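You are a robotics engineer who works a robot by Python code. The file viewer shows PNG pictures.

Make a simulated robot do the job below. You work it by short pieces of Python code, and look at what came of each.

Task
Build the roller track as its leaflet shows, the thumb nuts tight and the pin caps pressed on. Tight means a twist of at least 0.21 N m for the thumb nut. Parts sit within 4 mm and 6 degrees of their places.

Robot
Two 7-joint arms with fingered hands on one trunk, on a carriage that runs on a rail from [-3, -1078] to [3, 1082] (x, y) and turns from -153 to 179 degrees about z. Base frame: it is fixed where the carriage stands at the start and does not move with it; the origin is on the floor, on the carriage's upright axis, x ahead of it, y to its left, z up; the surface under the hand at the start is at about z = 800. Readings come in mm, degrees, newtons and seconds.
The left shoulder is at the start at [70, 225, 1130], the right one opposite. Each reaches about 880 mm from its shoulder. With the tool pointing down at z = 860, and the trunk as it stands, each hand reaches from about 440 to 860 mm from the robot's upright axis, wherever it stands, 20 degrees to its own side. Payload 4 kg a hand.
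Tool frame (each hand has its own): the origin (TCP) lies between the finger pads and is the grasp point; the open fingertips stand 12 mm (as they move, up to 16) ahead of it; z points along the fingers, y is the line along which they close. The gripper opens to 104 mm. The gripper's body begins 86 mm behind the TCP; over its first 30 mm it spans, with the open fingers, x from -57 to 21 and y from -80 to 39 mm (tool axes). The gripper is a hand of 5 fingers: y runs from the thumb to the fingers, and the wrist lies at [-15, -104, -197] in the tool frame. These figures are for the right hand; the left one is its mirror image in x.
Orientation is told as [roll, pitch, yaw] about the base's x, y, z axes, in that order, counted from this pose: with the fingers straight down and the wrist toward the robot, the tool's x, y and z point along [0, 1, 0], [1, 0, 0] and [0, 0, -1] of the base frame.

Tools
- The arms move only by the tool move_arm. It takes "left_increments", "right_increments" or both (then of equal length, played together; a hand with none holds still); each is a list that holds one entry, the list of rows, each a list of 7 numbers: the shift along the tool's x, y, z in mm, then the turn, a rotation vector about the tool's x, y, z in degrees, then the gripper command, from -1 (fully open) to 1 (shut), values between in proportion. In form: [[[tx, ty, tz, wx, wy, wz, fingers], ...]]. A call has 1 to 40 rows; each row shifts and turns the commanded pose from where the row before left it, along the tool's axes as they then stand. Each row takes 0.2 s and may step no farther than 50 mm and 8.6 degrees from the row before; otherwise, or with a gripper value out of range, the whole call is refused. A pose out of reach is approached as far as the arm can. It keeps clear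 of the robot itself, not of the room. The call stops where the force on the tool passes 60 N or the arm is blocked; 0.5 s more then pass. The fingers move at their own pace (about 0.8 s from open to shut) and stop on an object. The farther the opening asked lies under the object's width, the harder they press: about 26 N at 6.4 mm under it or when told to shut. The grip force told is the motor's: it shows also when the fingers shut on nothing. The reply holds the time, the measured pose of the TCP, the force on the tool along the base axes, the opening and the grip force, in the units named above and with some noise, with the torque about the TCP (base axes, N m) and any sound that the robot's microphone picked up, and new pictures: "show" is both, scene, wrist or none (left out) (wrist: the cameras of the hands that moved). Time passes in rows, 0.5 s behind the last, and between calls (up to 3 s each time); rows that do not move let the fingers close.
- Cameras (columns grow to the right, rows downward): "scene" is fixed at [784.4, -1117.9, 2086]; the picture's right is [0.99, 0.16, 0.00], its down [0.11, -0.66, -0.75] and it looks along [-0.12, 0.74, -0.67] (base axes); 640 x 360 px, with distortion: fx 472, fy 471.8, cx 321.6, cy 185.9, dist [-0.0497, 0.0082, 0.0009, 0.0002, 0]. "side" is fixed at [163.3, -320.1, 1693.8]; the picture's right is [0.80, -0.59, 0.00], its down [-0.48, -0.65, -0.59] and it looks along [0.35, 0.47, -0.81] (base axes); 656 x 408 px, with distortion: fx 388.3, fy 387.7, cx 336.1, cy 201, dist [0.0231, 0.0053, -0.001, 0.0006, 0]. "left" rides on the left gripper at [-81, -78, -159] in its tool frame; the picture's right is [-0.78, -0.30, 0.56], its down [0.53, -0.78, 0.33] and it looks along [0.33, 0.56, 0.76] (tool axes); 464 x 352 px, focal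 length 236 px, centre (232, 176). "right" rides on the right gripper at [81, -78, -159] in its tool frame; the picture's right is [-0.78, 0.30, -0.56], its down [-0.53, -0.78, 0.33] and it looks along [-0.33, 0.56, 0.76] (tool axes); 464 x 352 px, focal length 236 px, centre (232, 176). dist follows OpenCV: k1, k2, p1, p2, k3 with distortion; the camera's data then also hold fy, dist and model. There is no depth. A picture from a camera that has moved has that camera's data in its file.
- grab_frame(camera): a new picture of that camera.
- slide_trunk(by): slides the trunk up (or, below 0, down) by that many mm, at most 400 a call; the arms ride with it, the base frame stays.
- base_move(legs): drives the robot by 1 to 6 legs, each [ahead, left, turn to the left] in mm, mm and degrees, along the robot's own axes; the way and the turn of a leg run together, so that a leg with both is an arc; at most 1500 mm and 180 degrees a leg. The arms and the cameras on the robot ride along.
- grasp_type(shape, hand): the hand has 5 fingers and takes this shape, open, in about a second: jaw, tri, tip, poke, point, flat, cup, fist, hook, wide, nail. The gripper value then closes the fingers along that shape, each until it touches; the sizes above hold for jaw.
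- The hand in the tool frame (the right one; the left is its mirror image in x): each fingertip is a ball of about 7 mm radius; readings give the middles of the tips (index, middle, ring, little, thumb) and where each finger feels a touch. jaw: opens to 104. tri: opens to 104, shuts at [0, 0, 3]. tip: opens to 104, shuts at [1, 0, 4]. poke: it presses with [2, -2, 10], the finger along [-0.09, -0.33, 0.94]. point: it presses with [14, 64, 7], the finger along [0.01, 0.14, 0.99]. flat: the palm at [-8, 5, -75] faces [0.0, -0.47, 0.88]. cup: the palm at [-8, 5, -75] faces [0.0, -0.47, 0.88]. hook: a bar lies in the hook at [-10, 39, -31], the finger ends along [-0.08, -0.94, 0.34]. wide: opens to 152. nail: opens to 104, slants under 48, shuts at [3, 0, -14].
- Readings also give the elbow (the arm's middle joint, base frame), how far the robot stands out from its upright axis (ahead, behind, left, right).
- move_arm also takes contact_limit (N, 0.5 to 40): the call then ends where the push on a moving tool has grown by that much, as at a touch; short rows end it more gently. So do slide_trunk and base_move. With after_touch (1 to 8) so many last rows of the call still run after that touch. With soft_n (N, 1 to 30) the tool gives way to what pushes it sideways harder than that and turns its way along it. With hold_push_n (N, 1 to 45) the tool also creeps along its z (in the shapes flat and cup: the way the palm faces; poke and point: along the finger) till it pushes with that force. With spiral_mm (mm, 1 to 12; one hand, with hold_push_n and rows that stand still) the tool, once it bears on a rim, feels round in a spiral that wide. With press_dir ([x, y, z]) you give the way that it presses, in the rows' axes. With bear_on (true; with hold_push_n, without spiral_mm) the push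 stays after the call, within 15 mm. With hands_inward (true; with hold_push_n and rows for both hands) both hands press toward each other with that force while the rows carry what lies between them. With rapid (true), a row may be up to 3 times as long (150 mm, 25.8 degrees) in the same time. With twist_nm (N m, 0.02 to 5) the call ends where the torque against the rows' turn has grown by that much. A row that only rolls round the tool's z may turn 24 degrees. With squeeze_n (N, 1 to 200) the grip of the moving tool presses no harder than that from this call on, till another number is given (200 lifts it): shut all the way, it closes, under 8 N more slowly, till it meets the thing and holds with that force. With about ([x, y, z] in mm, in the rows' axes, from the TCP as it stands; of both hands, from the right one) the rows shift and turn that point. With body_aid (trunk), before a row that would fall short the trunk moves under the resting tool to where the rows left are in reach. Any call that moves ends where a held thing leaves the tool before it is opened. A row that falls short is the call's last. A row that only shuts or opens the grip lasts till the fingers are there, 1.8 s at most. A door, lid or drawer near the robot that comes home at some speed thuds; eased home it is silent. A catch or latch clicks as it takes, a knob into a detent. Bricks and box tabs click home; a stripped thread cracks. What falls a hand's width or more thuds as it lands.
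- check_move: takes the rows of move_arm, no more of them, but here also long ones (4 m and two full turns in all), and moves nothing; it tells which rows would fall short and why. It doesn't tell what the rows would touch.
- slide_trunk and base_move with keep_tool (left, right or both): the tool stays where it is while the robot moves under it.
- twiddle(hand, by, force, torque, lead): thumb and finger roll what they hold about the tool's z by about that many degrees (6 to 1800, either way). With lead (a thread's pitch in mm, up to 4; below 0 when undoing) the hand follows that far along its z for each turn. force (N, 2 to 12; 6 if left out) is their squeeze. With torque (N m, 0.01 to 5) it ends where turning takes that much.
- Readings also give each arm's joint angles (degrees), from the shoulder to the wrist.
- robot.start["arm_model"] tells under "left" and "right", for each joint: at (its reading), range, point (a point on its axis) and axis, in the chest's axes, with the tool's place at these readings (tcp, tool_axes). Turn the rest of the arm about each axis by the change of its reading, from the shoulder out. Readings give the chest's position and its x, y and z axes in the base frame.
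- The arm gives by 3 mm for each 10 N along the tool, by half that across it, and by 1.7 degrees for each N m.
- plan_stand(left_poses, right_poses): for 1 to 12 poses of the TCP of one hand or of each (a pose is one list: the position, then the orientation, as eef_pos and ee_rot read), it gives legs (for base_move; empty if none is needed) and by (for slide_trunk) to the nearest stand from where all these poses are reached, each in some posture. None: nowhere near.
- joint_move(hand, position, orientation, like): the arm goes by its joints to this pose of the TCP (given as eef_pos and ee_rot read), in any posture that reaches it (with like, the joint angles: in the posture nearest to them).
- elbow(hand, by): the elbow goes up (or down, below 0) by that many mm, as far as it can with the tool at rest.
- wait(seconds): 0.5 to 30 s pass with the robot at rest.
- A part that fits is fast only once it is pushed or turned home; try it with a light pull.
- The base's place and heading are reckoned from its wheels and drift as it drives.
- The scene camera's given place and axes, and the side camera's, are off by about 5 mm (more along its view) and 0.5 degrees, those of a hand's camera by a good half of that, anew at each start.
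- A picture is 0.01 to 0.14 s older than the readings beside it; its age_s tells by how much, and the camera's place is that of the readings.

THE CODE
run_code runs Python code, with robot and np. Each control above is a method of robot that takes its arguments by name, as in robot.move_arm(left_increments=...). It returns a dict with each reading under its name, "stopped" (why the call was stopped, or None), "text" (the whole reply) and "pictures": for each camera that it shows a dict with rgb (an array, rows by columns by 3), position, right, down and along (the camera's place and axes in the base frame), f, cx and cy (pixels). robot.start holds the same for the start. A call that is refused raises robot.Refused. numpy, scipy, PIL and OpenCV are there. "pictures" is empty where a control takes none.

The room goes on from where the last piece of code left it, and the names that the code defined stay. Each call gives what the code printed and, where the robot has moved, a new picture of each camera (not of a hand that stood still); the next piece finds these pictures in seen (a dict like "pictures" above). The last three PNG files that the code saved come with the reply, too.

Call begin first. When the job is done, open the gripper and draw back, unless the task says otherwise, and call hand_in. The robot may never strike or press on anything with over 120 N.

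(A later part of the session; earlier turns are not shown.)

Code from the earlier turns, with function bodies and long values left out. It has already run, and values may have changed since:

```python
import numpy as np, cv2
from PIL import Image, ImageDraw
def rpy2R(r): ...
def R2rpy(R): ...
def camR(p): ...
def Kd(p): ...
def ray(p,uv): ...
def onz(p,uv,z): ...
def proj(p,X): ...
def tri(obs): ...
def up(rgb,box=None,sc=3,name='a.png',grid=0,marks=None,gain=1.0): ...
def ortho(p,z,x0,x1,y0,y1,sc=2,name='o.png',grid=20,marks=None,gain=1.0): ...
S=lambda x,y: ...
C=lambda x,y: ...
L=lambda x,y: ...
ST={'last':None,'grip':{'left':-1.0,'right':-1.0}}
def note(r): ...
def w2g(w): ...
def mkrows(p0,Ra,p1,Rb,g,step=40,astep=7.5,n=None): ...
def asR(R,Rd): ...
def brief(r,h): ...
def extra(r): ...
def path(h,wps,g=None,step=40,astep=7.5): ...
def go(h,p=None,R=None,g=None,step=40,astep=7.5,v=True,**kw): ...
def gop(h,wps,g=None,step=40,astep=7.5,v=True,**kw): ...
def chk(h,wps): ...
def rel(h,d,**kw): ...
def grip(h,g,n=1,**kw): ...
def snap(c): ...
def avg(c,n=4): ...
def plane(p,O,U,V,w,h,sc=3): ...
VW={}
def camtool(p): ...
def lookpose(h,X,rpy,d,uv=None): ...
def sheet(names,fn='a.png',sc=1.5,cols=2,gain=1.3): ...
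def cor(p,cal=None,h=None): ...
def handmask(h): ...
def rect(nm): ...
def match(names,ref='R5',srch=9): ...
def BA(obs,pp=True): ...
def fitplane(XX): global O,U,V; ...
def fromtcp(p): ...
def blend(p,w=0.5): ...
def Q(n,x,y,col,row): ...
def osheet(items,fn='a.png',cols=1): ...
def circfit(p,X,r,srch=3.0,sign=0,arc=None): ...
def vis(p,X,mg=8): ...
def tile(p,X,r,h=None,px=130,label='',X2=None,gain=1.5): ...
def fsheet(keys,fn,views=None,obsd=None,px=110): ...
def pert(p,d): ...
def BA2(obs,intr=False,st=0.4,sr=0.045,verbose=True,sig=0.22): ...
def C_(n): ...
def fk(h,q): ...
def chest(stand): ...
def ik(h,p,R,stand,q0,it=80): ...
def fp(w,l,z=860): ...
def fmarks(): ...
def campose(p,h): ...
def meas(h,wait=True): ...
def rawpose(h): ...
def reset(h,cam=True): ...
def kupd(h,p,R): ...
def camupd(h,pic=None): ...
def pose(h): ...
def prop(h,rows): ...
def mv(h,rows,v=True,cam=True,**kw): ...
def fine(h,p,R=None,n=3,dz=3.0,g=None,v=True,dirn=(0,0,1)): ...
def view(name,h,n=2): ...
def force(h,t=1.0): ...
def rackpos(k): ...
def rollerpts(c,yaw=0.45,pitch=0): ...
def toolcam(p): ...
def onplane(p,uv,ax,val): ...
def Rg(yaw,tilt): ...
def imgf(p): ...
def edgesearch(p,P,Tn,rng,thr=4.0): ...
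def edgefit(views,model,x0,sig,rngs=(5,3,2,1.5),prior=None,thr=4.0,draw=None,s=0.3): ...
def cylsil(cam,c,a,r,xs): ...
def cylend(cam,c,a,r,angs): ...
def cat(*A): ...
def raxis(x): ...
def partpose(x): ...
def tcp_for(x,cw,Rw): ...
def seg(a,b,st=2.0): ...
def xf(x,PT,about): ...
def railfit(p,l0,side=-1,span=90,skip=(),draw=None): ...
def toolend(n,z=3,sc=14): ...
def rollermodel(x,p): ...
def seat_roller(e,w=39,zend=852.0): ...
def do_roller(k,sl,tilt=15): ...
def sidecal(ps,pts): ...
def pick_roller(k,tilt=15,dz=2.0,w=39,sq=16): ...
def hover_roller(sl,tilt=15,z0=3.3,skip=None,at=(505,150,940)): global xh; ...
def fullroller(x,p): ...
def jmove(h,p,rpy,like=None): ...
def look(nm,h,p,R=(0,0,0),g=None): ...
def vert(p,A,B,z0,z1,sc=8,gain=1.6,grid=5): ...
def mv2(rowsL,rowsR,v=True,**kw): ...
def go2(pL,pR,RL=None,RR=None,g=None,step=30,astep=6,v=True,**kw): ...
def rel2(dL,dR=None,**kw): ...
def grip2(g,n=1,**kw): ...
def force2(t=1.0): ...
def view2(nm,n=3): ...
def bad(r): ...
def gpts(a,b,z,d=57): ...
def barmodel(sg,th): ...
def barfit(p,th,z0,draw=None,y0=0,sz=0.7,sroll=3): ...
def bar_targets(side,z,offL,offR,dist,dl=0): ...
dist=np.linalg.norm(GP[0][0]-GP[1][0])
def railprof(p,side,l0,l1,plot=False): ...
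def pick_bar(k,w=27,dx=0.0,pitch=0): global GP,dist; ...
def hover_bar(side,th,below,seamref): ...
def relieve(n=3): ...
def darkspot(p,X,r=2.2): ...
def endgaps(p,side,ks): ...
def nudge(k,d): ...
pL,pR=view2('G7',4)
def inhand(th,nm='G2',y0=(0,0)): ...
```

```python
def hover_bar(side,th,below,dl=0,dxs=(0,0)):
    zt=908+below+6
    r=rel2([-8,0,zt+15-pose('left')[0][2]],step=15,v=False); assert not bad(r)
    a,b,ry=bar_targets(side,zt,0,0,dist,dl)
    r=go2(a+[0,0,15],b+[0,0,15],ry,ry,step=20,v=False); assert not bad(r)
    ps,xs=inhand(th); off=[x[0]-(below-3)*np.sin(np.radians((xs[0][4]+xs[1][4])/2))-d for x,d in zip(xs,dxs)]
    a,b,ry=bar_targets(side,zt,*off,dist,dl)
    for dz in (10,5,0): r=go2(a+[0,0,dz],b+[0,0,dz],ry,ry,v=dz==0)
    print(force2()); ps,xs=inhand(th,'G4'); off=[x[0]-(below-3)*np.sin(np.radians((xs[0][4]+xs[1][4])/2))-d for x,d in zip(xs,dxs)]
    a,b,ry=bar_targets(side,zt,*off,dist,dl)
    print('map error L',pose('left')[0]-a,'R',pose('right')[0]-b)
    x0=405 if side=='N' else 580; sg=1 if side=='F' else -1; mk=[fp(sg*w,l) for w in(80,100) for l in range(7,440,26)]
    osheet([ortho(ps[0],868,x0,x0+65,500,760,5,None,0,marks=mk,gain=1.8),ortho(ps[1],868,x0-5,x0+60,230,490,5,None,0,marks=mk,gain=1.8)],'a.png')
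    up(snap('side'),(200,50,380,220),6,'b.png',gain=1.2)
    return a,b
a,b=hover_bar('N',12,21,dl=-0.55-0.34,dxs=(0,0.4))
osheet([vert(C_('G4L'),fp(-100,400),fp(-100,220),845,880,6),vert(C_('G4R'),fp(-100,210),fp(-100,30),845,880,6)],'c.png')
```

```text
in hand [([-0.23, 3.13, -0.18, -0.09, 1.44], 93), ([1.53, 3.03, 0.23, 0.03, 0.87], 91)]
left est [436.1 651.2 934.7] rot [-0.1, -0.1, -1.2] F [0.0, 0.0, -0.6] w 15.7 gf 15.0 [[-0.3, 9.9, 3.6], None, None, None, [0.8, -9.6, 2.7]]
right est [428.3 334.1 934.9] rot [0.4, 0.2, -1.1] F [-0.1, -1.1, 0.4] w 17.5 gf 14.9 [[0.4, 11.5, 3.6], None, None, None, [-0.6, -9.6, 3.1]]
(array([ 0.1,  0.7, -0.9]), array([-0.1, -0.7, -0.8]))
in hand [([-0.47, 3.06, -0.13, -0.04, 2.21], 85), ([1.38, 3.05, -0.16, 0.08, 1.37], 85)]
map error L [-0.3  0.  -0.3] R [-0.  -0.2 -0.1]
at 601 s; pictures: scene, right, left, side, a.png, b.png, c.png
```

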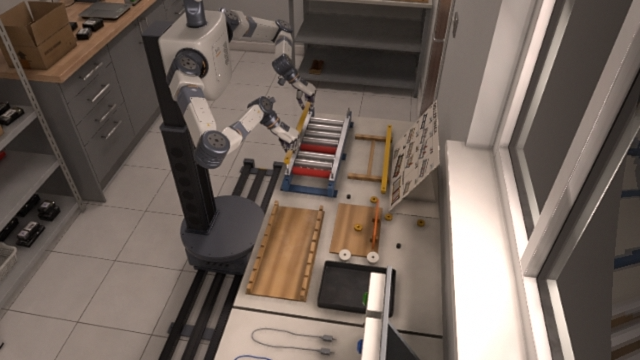

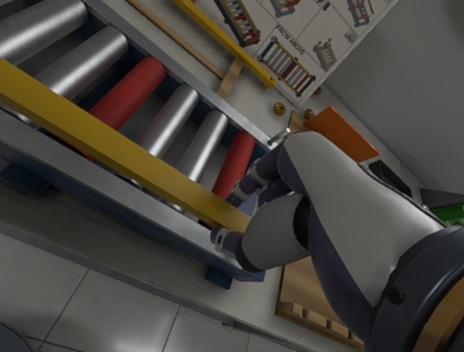

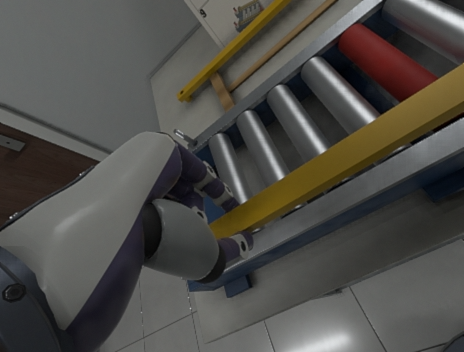

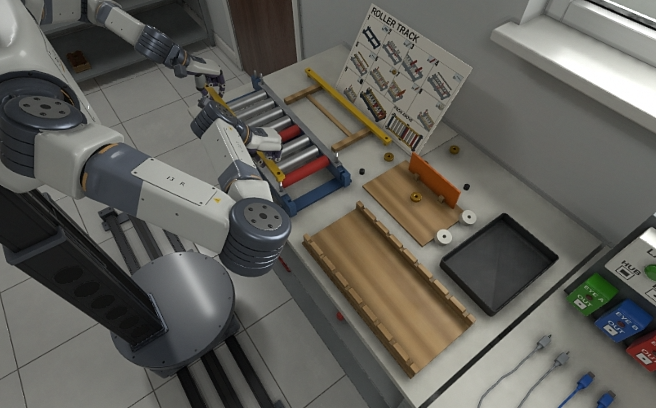

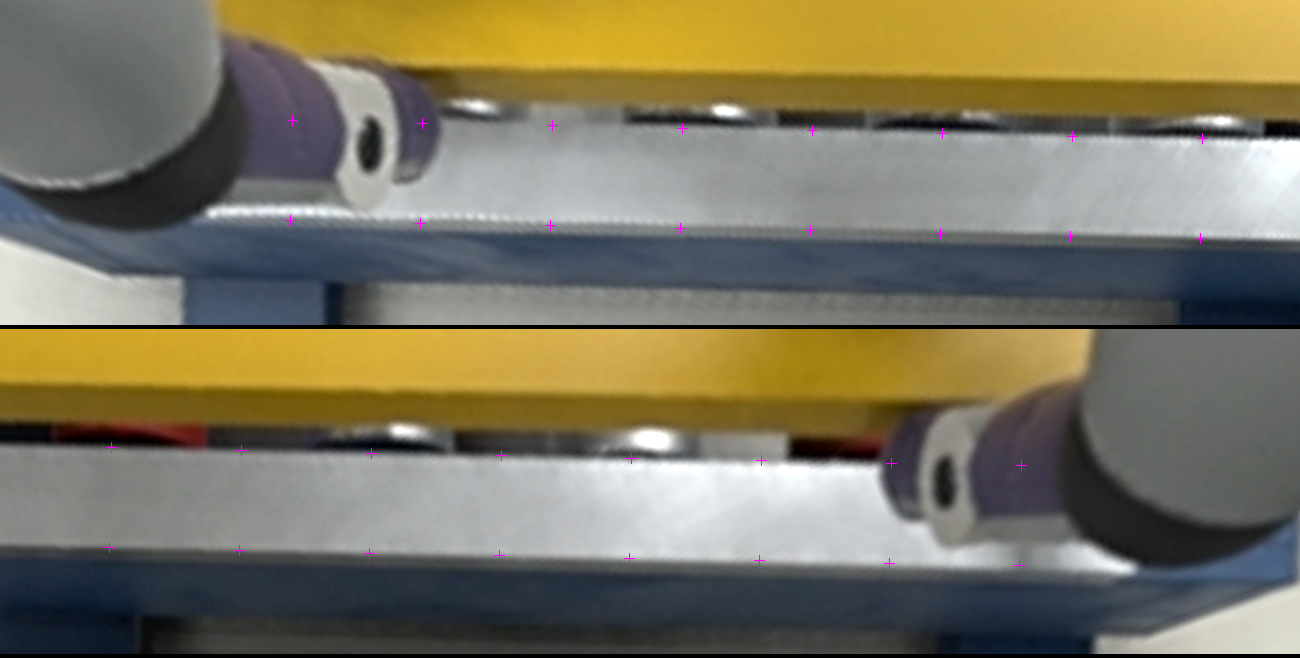

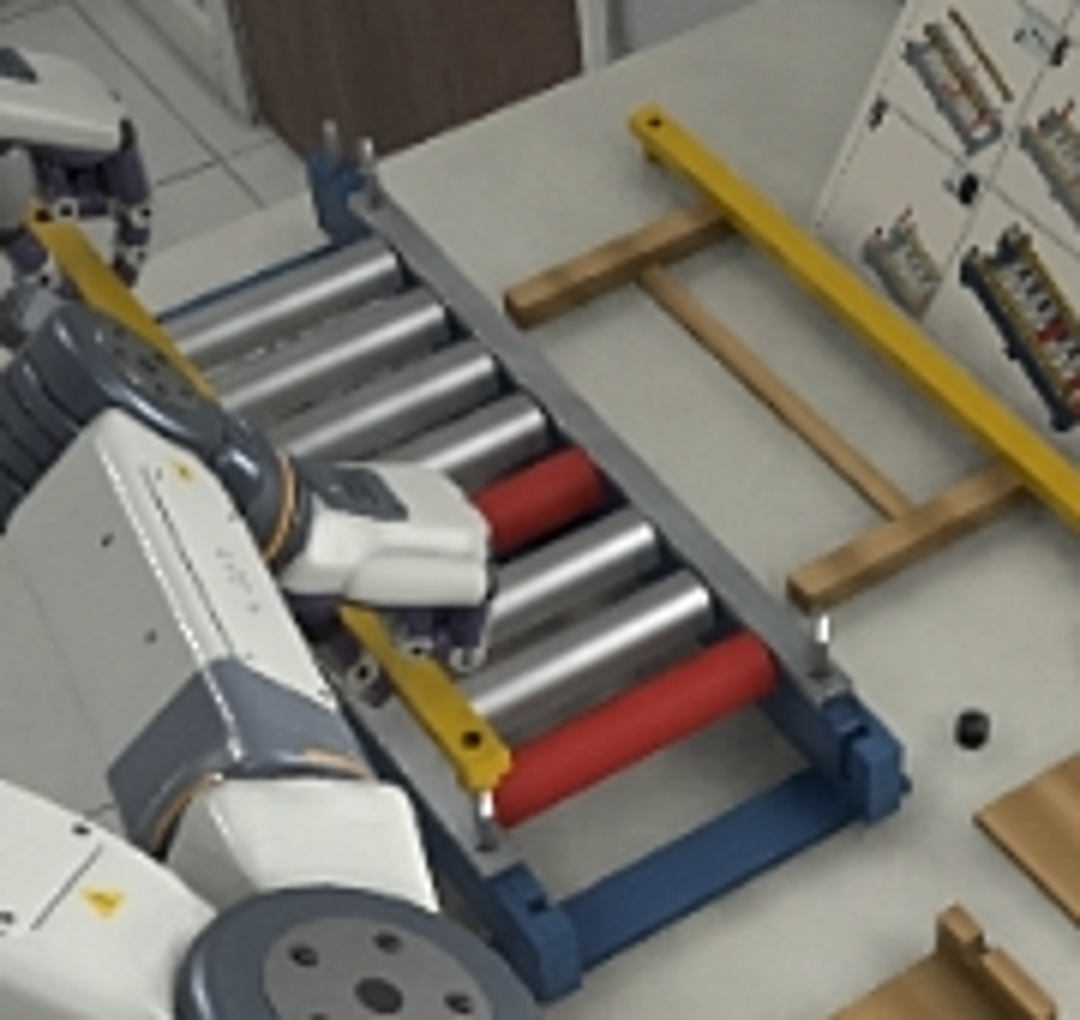

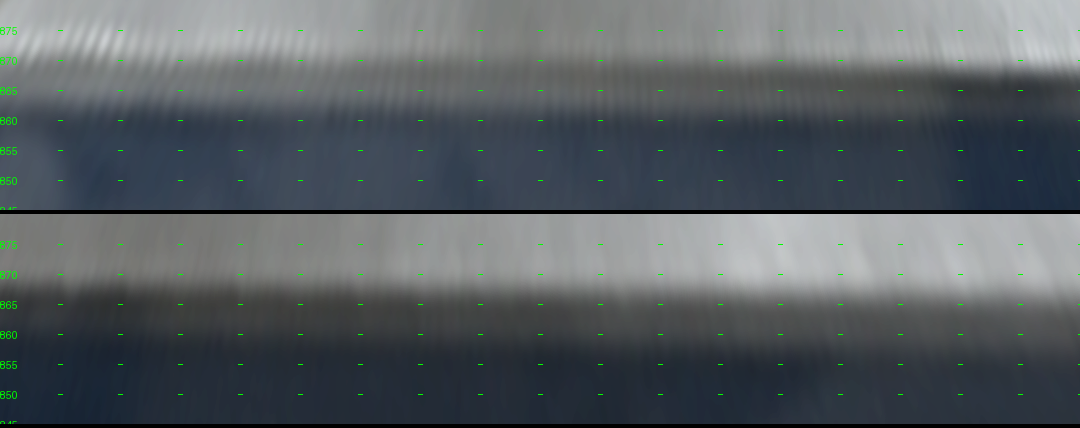

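```python
r=rel2([0.3,0,-3],[0,0,-3],v=False)
r=rel2([0,0,-12],step=1.2,contact_limit=3); print(force2())
if not bad(r):
    r=rel2([0,0,888.3-pose('left')[0][2]],step=2,contact_limit=4); print(force2())
up(snap('side'),(200,50,380,220),6,'b.png',gain=1.2)
```

```text
left est [436.1 651.4 919.5] rot [-0.1, -0.1, -1.2] F [-0.1, 1.0, -0.1] w 15.7 gf 15.3 [[0.0, 9.8, 3.8], None, None, None, [0.1, -9.6, 2.7]]
right est [428.7 334.1 920.1] rot [-0.1, 0.0, -1.6] F [-0.7, -0.7, -0.6] w 17.5 gf 15.3 [[-0.1, 11.0, 3.3], None, None, None, [-0.1, -8.6, 3.7]]
(array([ 0.1,  0.6, -0.5]), array([-0.6, -0.3, -0.8]))
left est [435.8 650.8 889.6] rot [-0.1, -0.1, -1.2] F [0.3, 1.4, 1.3] w 15.6 gf 15.1 [[-0.3, 9.6, 3.8], None, None, None, [0.1, -10.2, 4.0]]
right est [429.  333.6 888.8] rot [-0.1, -0.1, -1.6] F [0.2, -0.7, -1.4] w 17.4 gf 14.7 [[1.0, 11.9, 3.0], None, None, None, [-0.9, -8.3, 3.0]]
!! stopped in row 16 (left hand): the force on the tool changed by as much as was asked; the commanded pose now lies on the row's line, as far along as the tool got left_touch: [[-0.3, 9.6, 3.8], -, -, -, [0.1, -10.2, 4.0]] | right_touch: [[1.0, 11.9, 3.0], -, -, -, [-0.9, -8.3, 3.0]] | left joints allow a turn about the tool's z of: [250.0, -90.0] | right joints allow a turn about the tool's z of: [90.0, -60.0] | stopped in row 16 (left hand): the force on the tool changed by as much as was asked; the commanded pose now lies on the row's line, as far along as the tool got
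(array([0.1, 0.6, 1.2]), array([-0.3, -0.2, -0.9]))
at 610 s; pictures: scene, right, left, side, b.png
```

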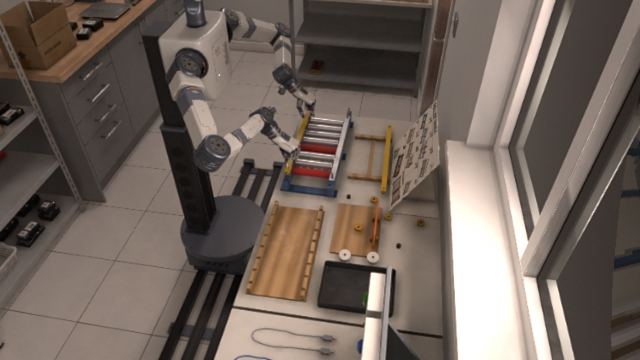

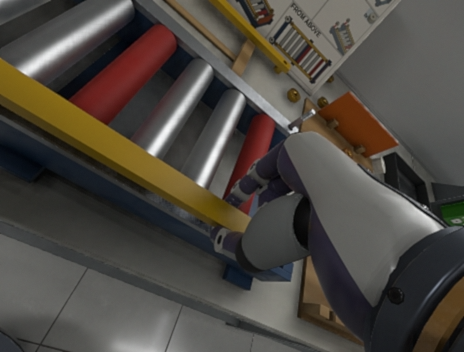

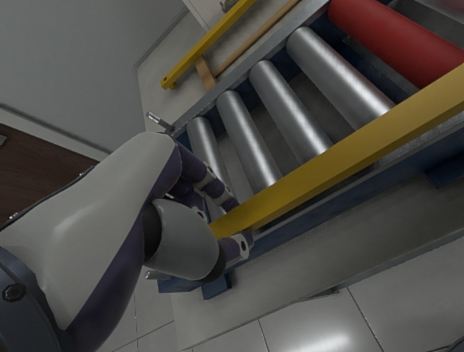

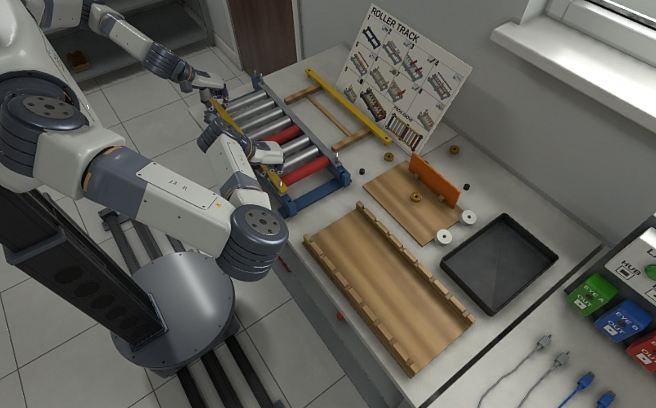

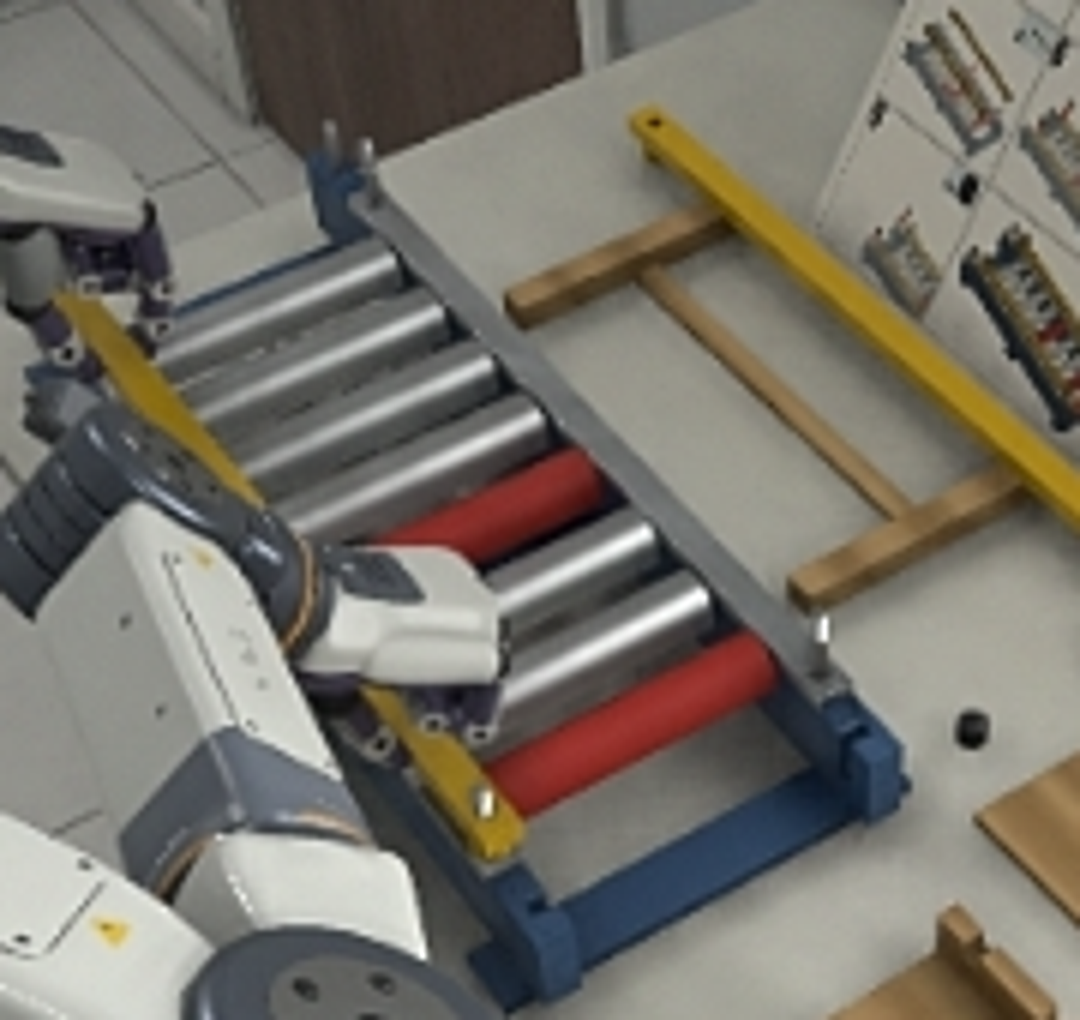

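```python
r=grip2(w2g(28),v=False); r=rel2([0,0,25],step=5,contact_limit=4,v=False); assert not bad(r)
r=rel2([0,0,50],v=False); r=go2([620,660,1080],[620,345,1080],[0,0,0],[0,0,0],v=False)
r=note(robot.slide_trunk(by=-115)); reset('left');reset('right'); print(r['chest position'],r['left_eef_pos'])
chk('left',[([813,663,950],None),([813,663,827],None)]); chk('right',[([812,346,950],None),([812,346,827],None)])
pick_bar('y1',w=26,dx=-0.3)
ps,xs=inhand(12); print(ST['last']['left_touch'],ST['last']['right_touch'])
```

```text
[0.4, 502.3, 1159.8] [618.7, 659.1, 966.4]
every row is in reach
left fingertips at the last pose, as now bent (base frame): [[835.0, 664.0, 822.0], [810.0, 672.0, 874.0], [807.0, 689.0, 882.0], [806.0, 700.0, 888.0], [792.0, 664.0, 823.0]]
every row is in reach
right fingertips at the last pose, as now bent (base frame): [[832.0, 346.0, 823.0], [808.0, 337.0, 875.0], [805.0, 321.0, 882.0], [804.0, 309.0, 889.0], [789.0, 346.0, 824.0]]
[-0.46, 31.64, -0.23, -0.11, -0.0] 96
[0.39, 31.32, -0.29, 0.06, -0.03] 95
left est [812.3 662.8 827. ] rot [0.0, 0.1, -0.3] F [0.5, -0.1, 0.3] w 26.0 gf 0.1 None
right est [812.  346.5 826.8] rot [0.0, -0.2, -0.1] F [-0.3, 0.1, 0.1] w 27.8 gf 0.0 None
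dist 316.28122490907793 centre off -0.06550544701900662
left est [812.3 662.7 827. ] rot [0.0, 0.1, -0.3] F [-0.3, -0.6, -0.7] w 14.5 gf 15.0 [[-0.4, 10.0, 4.1], None, None, None, [0.5, -9.5, 3.1]]
right est [812.  346.5 826.8] rot [0.0, -0.2, -0.1] F [0.5, 1.2, 0.1] w 15.1 gf 15.1 [[0.3, 11.4, 4.0], None, None, None, [-0.9, -9.2, 3.0]]
(array([-0.2, -0.7, -0.8]), array([-0.1,  0.5, -0.6]))
in hand [([-0.06, 3.26, -0.73, -0.2, 0.46], 94), ([1.06, 3.2, -0.11, 0.26, 0.65], 88)]
[[0.0, 10.0, 4.9], None, None, None, [0.6, -9.7, 3.7]] [[-0.1, 10.4, 3.8], None, None, None, [0.2, -9.3, 2.8]]
at 634 s; pictures: scene, right, left, side
```

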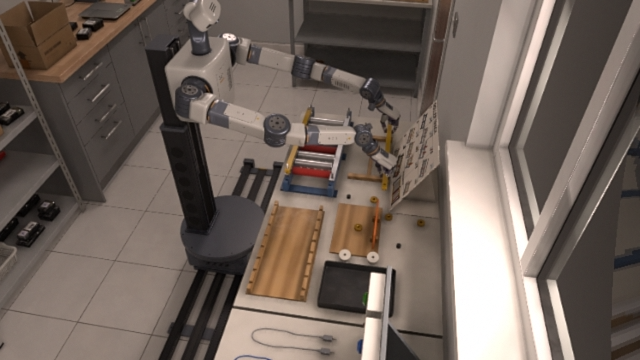

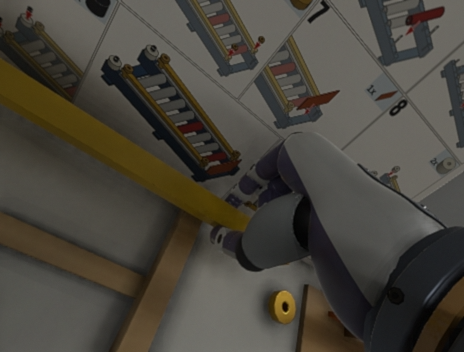

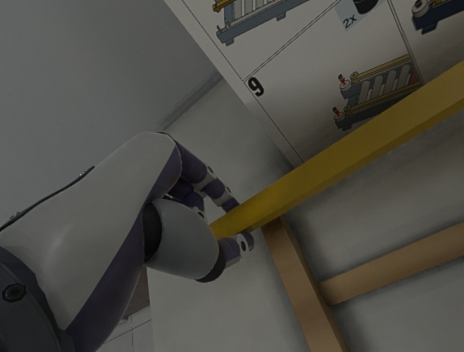

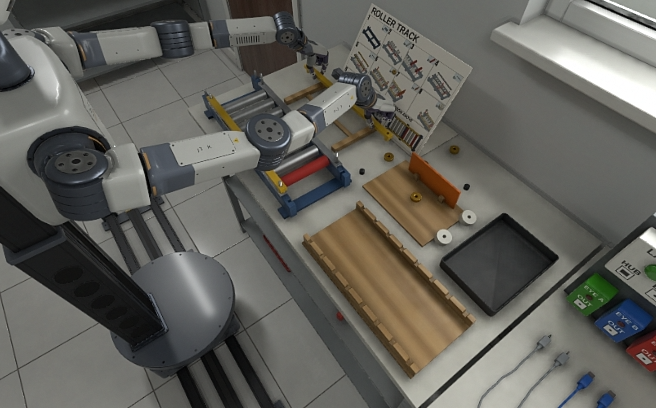

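```python
a,b=hover_bar('F',12,21,dl=-0.4,dxs=(-0.2,0.5))
```

```text
in hand [([0.2, 3.29, -0.57, -0.28, 1.08], 92), ([1.51, 3.22, -0.46, 0.28, 0.05], 73)]
left est [615.  647.9 935.2] rot [0.1, -0.2, -1.2] F [-0.4, -0.7, -1.8] w 14.2 gf 15.1 [[0.0, 10.1, 3.7], None, None, None, [-0.4, -10.1, 3.5]]
right est [607.9 331.6 934.9] rot [-0.1, 0.1, -1.4] F [0.0, 1.3, -2.4] w 14.9 gf 14.6 [[2.0, 10.7, 3.7], None, None, None, [1.1, -9.2, 3.2]]
(array([-0.1, -0.9, -0.6]), array([ 0. ,  0.9, -0.7]))
in hand [([0.18, 3.3, -0.21, -0.27, 0.56], 79), ([1.34, 3.29, -0.17, 0.28, 0.02], 74)]
map error L [-0.2 -0.   0.2] R [ 0.1 -0.1 -0.1]
at 643 s; pictures: scene, right, left, side, a.png, b.png
```

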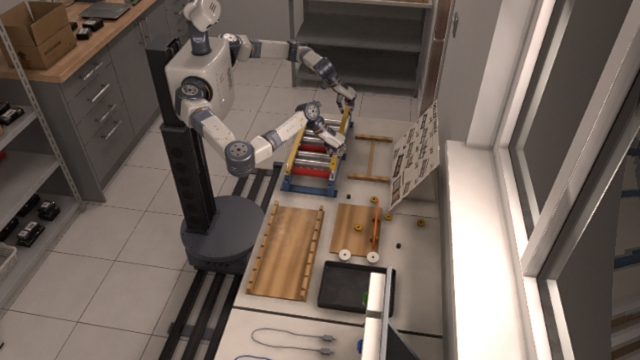

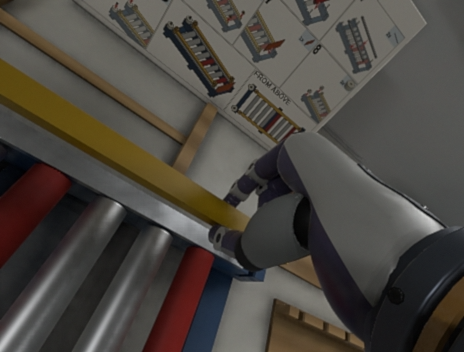

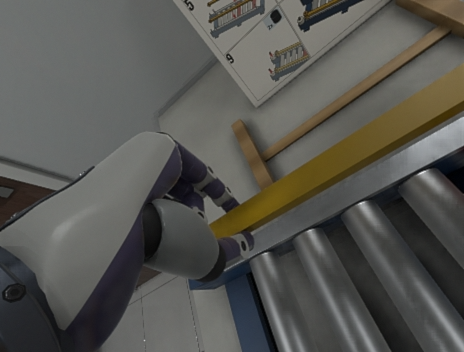

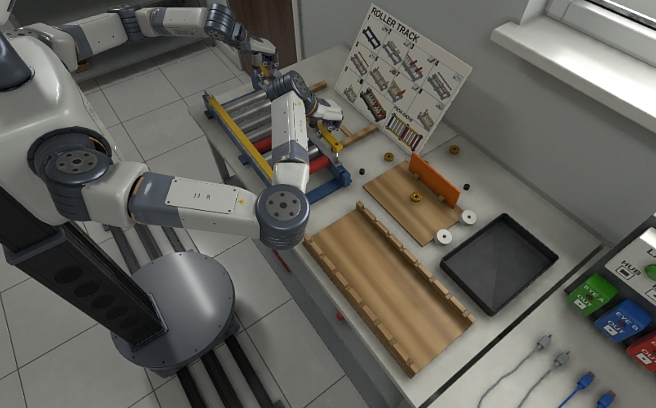

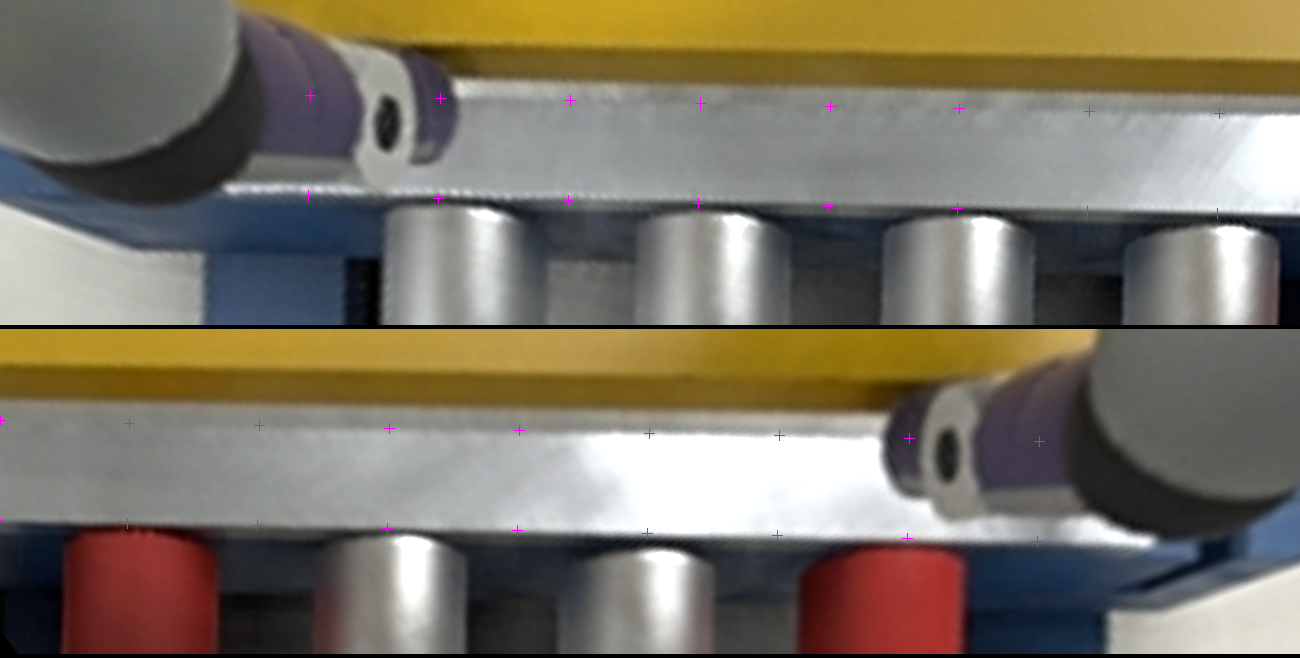

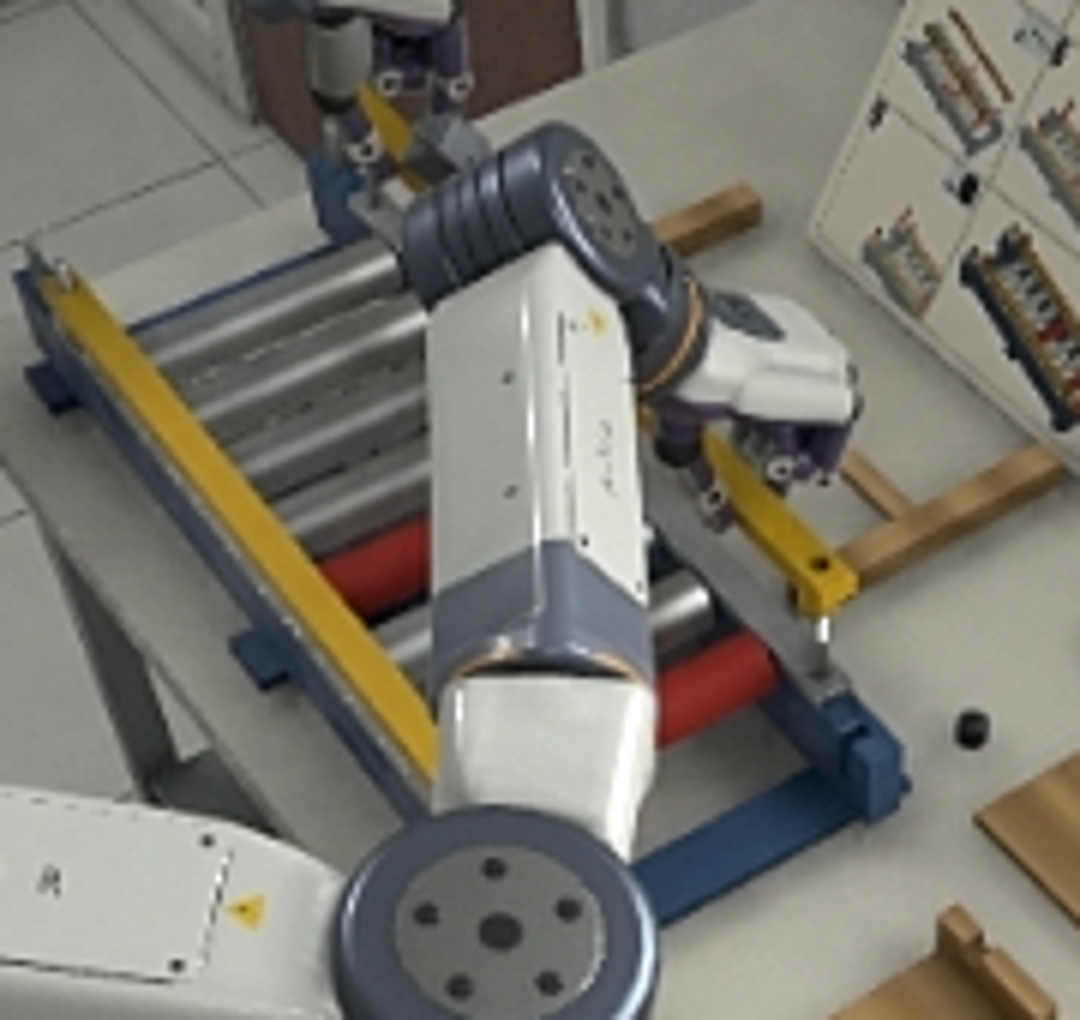

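```python
r=rel2([0.3,-0.2,-3],[-0.2,-0.2,-3],v=False)
r=rel2([0,0,-12],step=1.2,contact_limit=3); print(force2())
if not bad(r):
    r=rel2([0,0,888.3-pose('left')[0][2]],step=2,contact_limit=4); print(force2())
    if pose('left')[0][2]<891.5:
        r=grip2(w2g(28),v=False); r=rel2([0,0,25],step=5,contact_limit=4,v=False); assert not bad(r)
        r=go2([560,780,1020],[560,200,1020],[0,0,0],[0,0,0],v=False)
up(snap('side'),(200,50,380,220),6,'b.png',gain=1.2)
```

```text
left est [615.5 647.5 920.3] rot [0.1, -0.2, -1.2] F [0.4, -1.0, -0.3] w 14.3 gf 14.8 [[0.2, 10.6, 3.6], None, None, None, [-0.3, -9.8, 2.8]]
right est [608.  331.1 919.9] rot [-0.2, 0.1, -1.4] F [0.3, 1.5, -0.1] w 14.9 gf 14.7 [[2.6, 10.5, 4.5], None, None, None, [1.7, -9.5, 3.0]]
(array([ 0. , -0.8, -0.7]), array([-0.2,  1.1, -0.5]))
left est [615.3 647.8 888.6] rot [0.1, -0.2, -1.2] F [0.7, -1.5, -0.9] w 14.3 gf 15.0 [[-0.3, 9.4, 4.9], None, None, None, [-0.1, -9.5, 3.2]]
right est [608.3 331.4 888.3] rot [-0.2, 0.1, -1.4] F [0.0, 0.7, -0.2] w 15.4 gf 15.1 [[2.2, 11.1, 4.1], None, None, None, [1.4, -9.4, 3.2]]
(array([ 0.9, -0.8,  0.2]), array([-0.2,  1.1,  0.9]))
at 656 s; pictures: scene, right, left, side, b.png
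```

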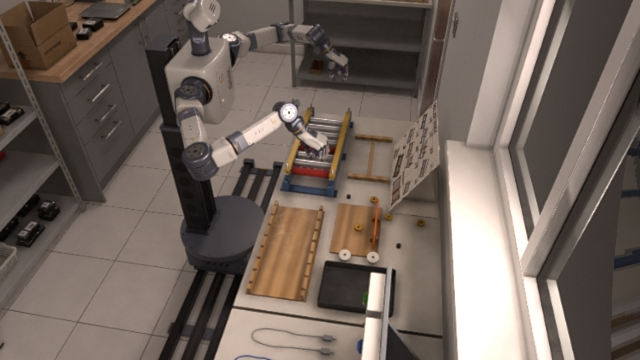

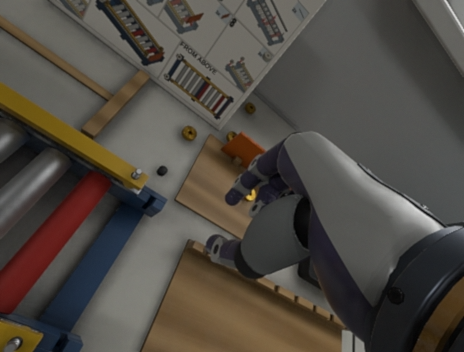

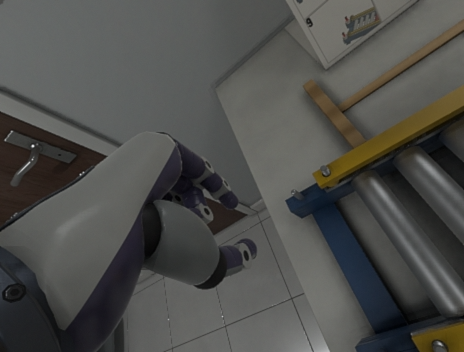

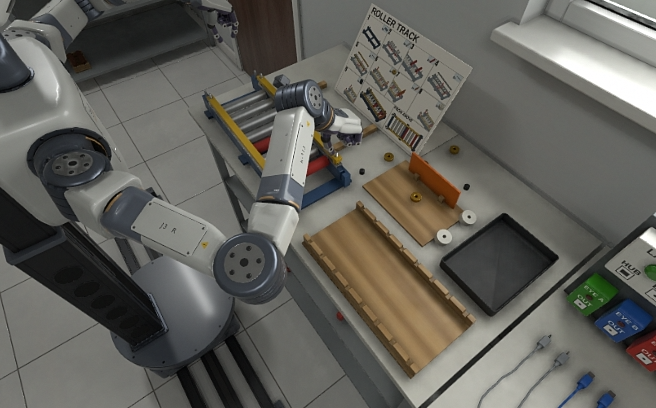

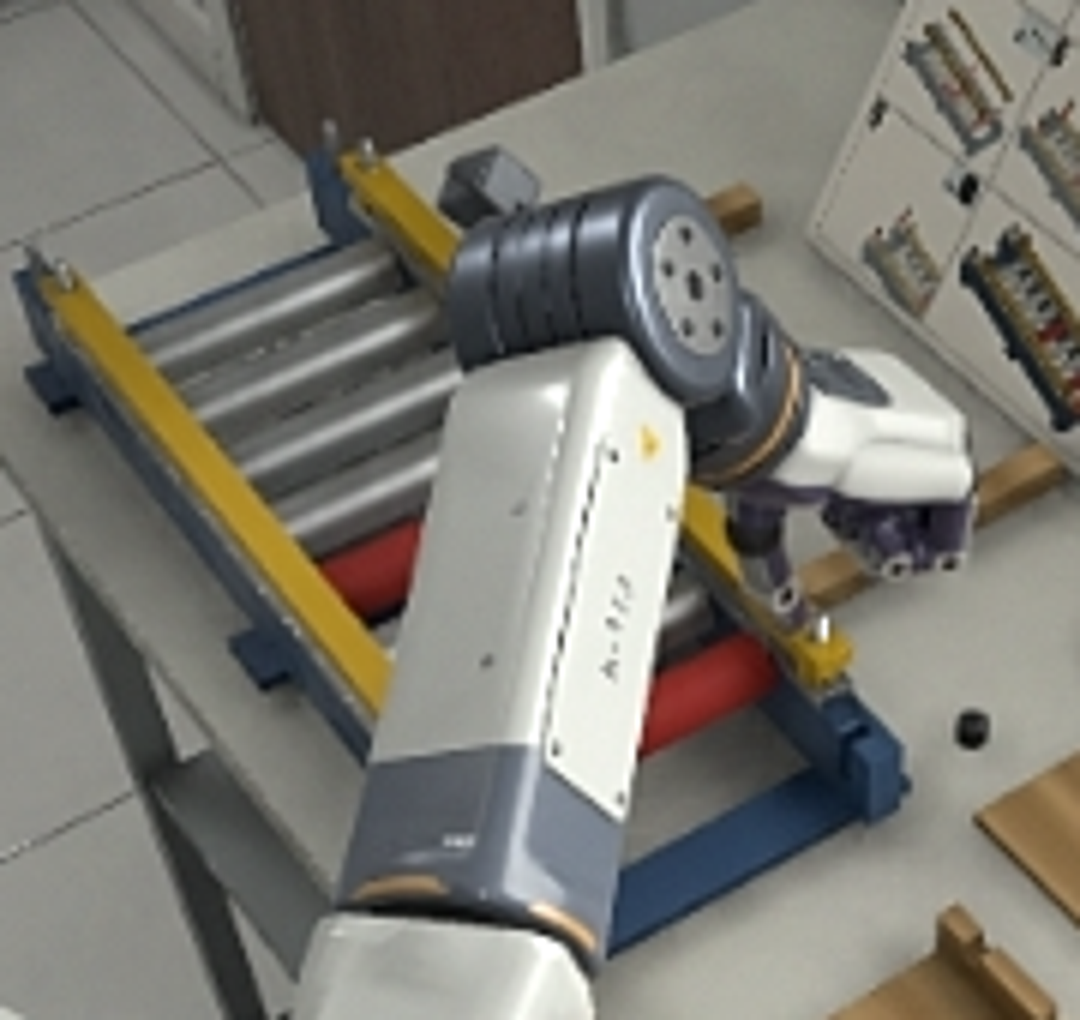

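```python
s=avg('side',4); sc_=avg('scene',4)
up(s,None,2,'a.png'); up(sc_,(150,0,560,300),3,'b.png')
for k in ['R1','R2','R10','R11','L9','L10','L12','L14','E1','E2','E3','E4','D2','D3','D4','A2','Lf2','Lf3']:
    p=C_(k); print(k,p['tcp'],p['rot'],p['position'])
osheet([up(C_(k),None,1.5,None,gain=1.2) for k in ['Lf2','Lf3','R10','R11']],'c.png',cols=2)
```

```text
R1 [639.7 -90.1 990.1] [0. 0. 0.] [ 559.4   -9.5 1151.7]
R2 [659.5  98.9 992. ] [  0.2 -10.    9.8] [ 540.5  159.3 1137.1]
R10 [ 717.6 -127.5  992. ] [ 0.3  0.  10. ] [ 626.   -64.2 1154.2]
R11 [ 800.5  -40.1 1010.8] [ -0.3 -14.8  20. ] [ 661.5   -4.9 1146.1]
L9 [682.4 324.7 949.9] [-0.1  0.1  0. ] [ 607.   244.1 1103.9]
L10 [698.1 349.  955.4] [  0.2  -0.2 -45. ] [ 586.8  344.6 1109.2]
L12 [658.8 360.4 954.1] [-25.2   9.8   9.7] [ 615.5  345.8 1139.2]
L14 [639.5 228.2 958.6] [-0.1 -9.7 -0.2] [ 538.8  149.2 1098.6]
E1 [740.5 215.  960.6] [ 0.1 -0.2  0.1] [ 659.7  294.6 1122.3]
E2 [649.7 195.  960.1] [-0.  0.  0.] [ 569.5  275.  1121.9]
E3 [480.4 195.1 959.9] [ 0.1  0.  -0.2] [ 400.5  275.  1122. ]
E4 [690. 320. 950.] [ -0.   -0.1 -20. ] [ 641.8  422.7 1111.7]
D2 [650.1 789.9 959.9] [-0.  0. -0.] [ 574.7  709.2 1114.4]
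D3 [479.9 799.5 959.9] [-0.  0. -0.] [ 404.5  718.9 1114.5]
D4 [689.4 680.  930.1] [ 0.   0.1 20.1] [ 646.6  578.3 1084.7]
A2 [523.2 675.4 959. ] [ -0.3  -0.3 -89.7] [ 442.4  750.8 1113.2]
Traceback (most recent call last):
  File "code97", line 4, in <module>
    p=C_(k); print(k,p['tcp'],p['rot'],p['position'])
                     ~^^^^^^^
KeyError: 'tcp'
at 656 s; pictures: a.png, b.png
```

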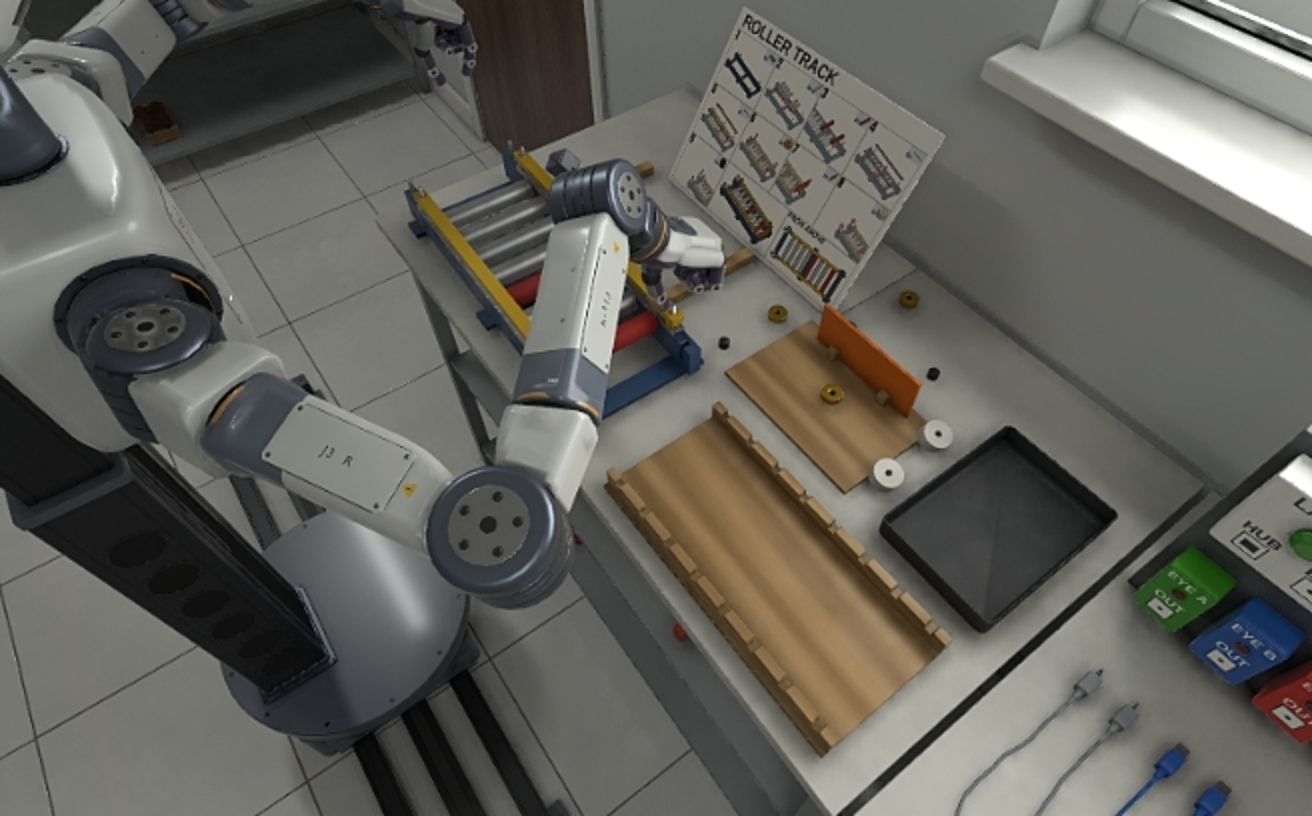

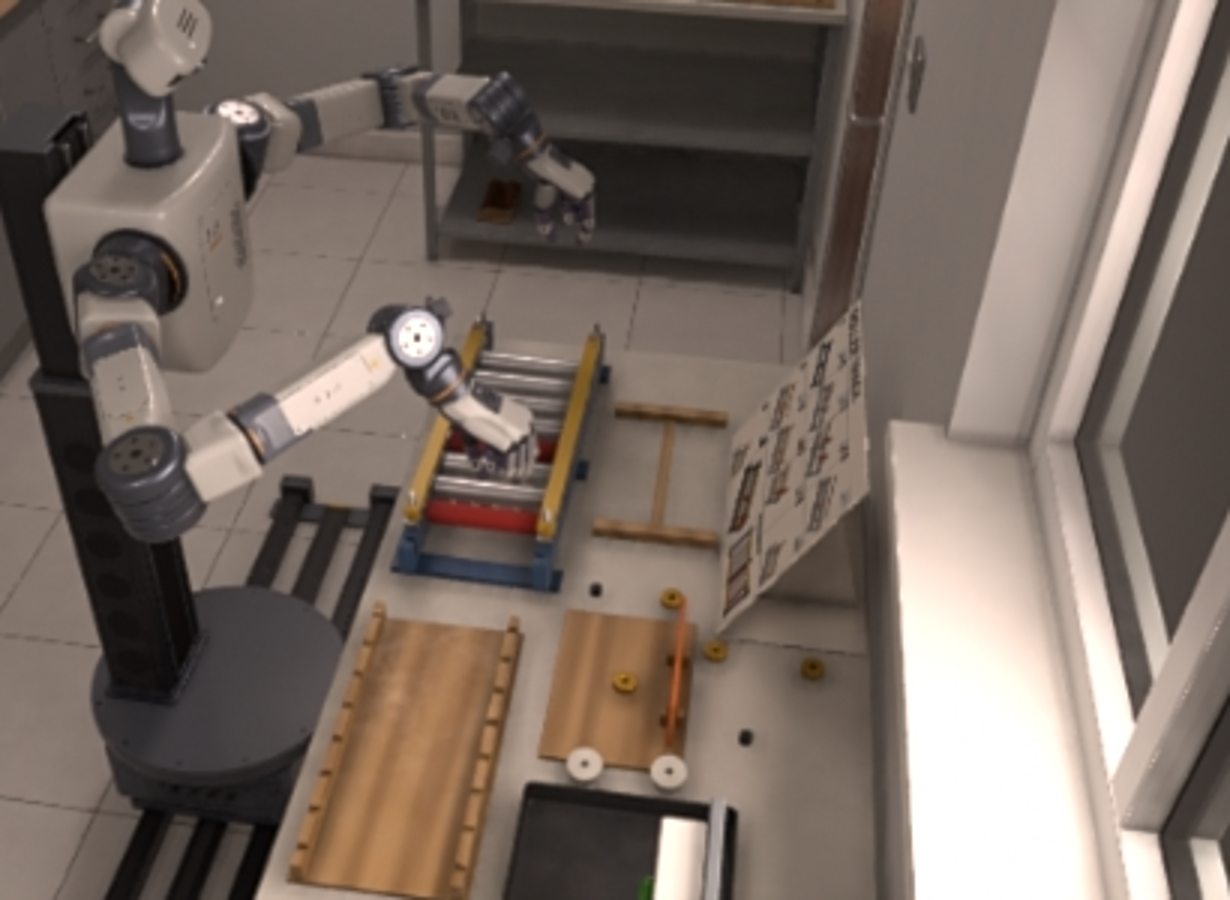

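```python
osheet([up(VW[k],None,2,None,gain=1.2) for k in ['Lf2','Lf3']],'a.png',cols=2)
osheet([up(C_(k),None,2,None,gain=1.2) for k in ['R2','L9','E1','L10']],'b.png',cols=2)
NUT={1:np.array([778.7,237.4,816.4]),2:np.array([734.7,71.6,822]),3:np.array([842,152,816.]),4:np.array([961,141,816.])}
ims=[]
for n,X in NUT.items():
    for k in ['R2','R11','L9','L10','L12','L14','E1','E4']:
        p=C_(k); uv=proj(p,X-[0,0,8]); d=(X-p['position'])@p['along']
        if d>0 and 15<uv[0]<450 and 15<uv[1]<337:
            hw=30*236/d; im=up(p,(uv[0]-hw,uv[1]-hw,uv[0]+hw,uv[1]+hw),110/hw,None,gain=1.4); ImageDraw.Draw(im).text((2,2),f'{n} {k}',fill=(255,255,0)); ims.append(im.resize((220,220)))
osheet(ims,'c.png',cols=6)
```

```text
at 656 s; pictures: a.png, b.png, c.png
```

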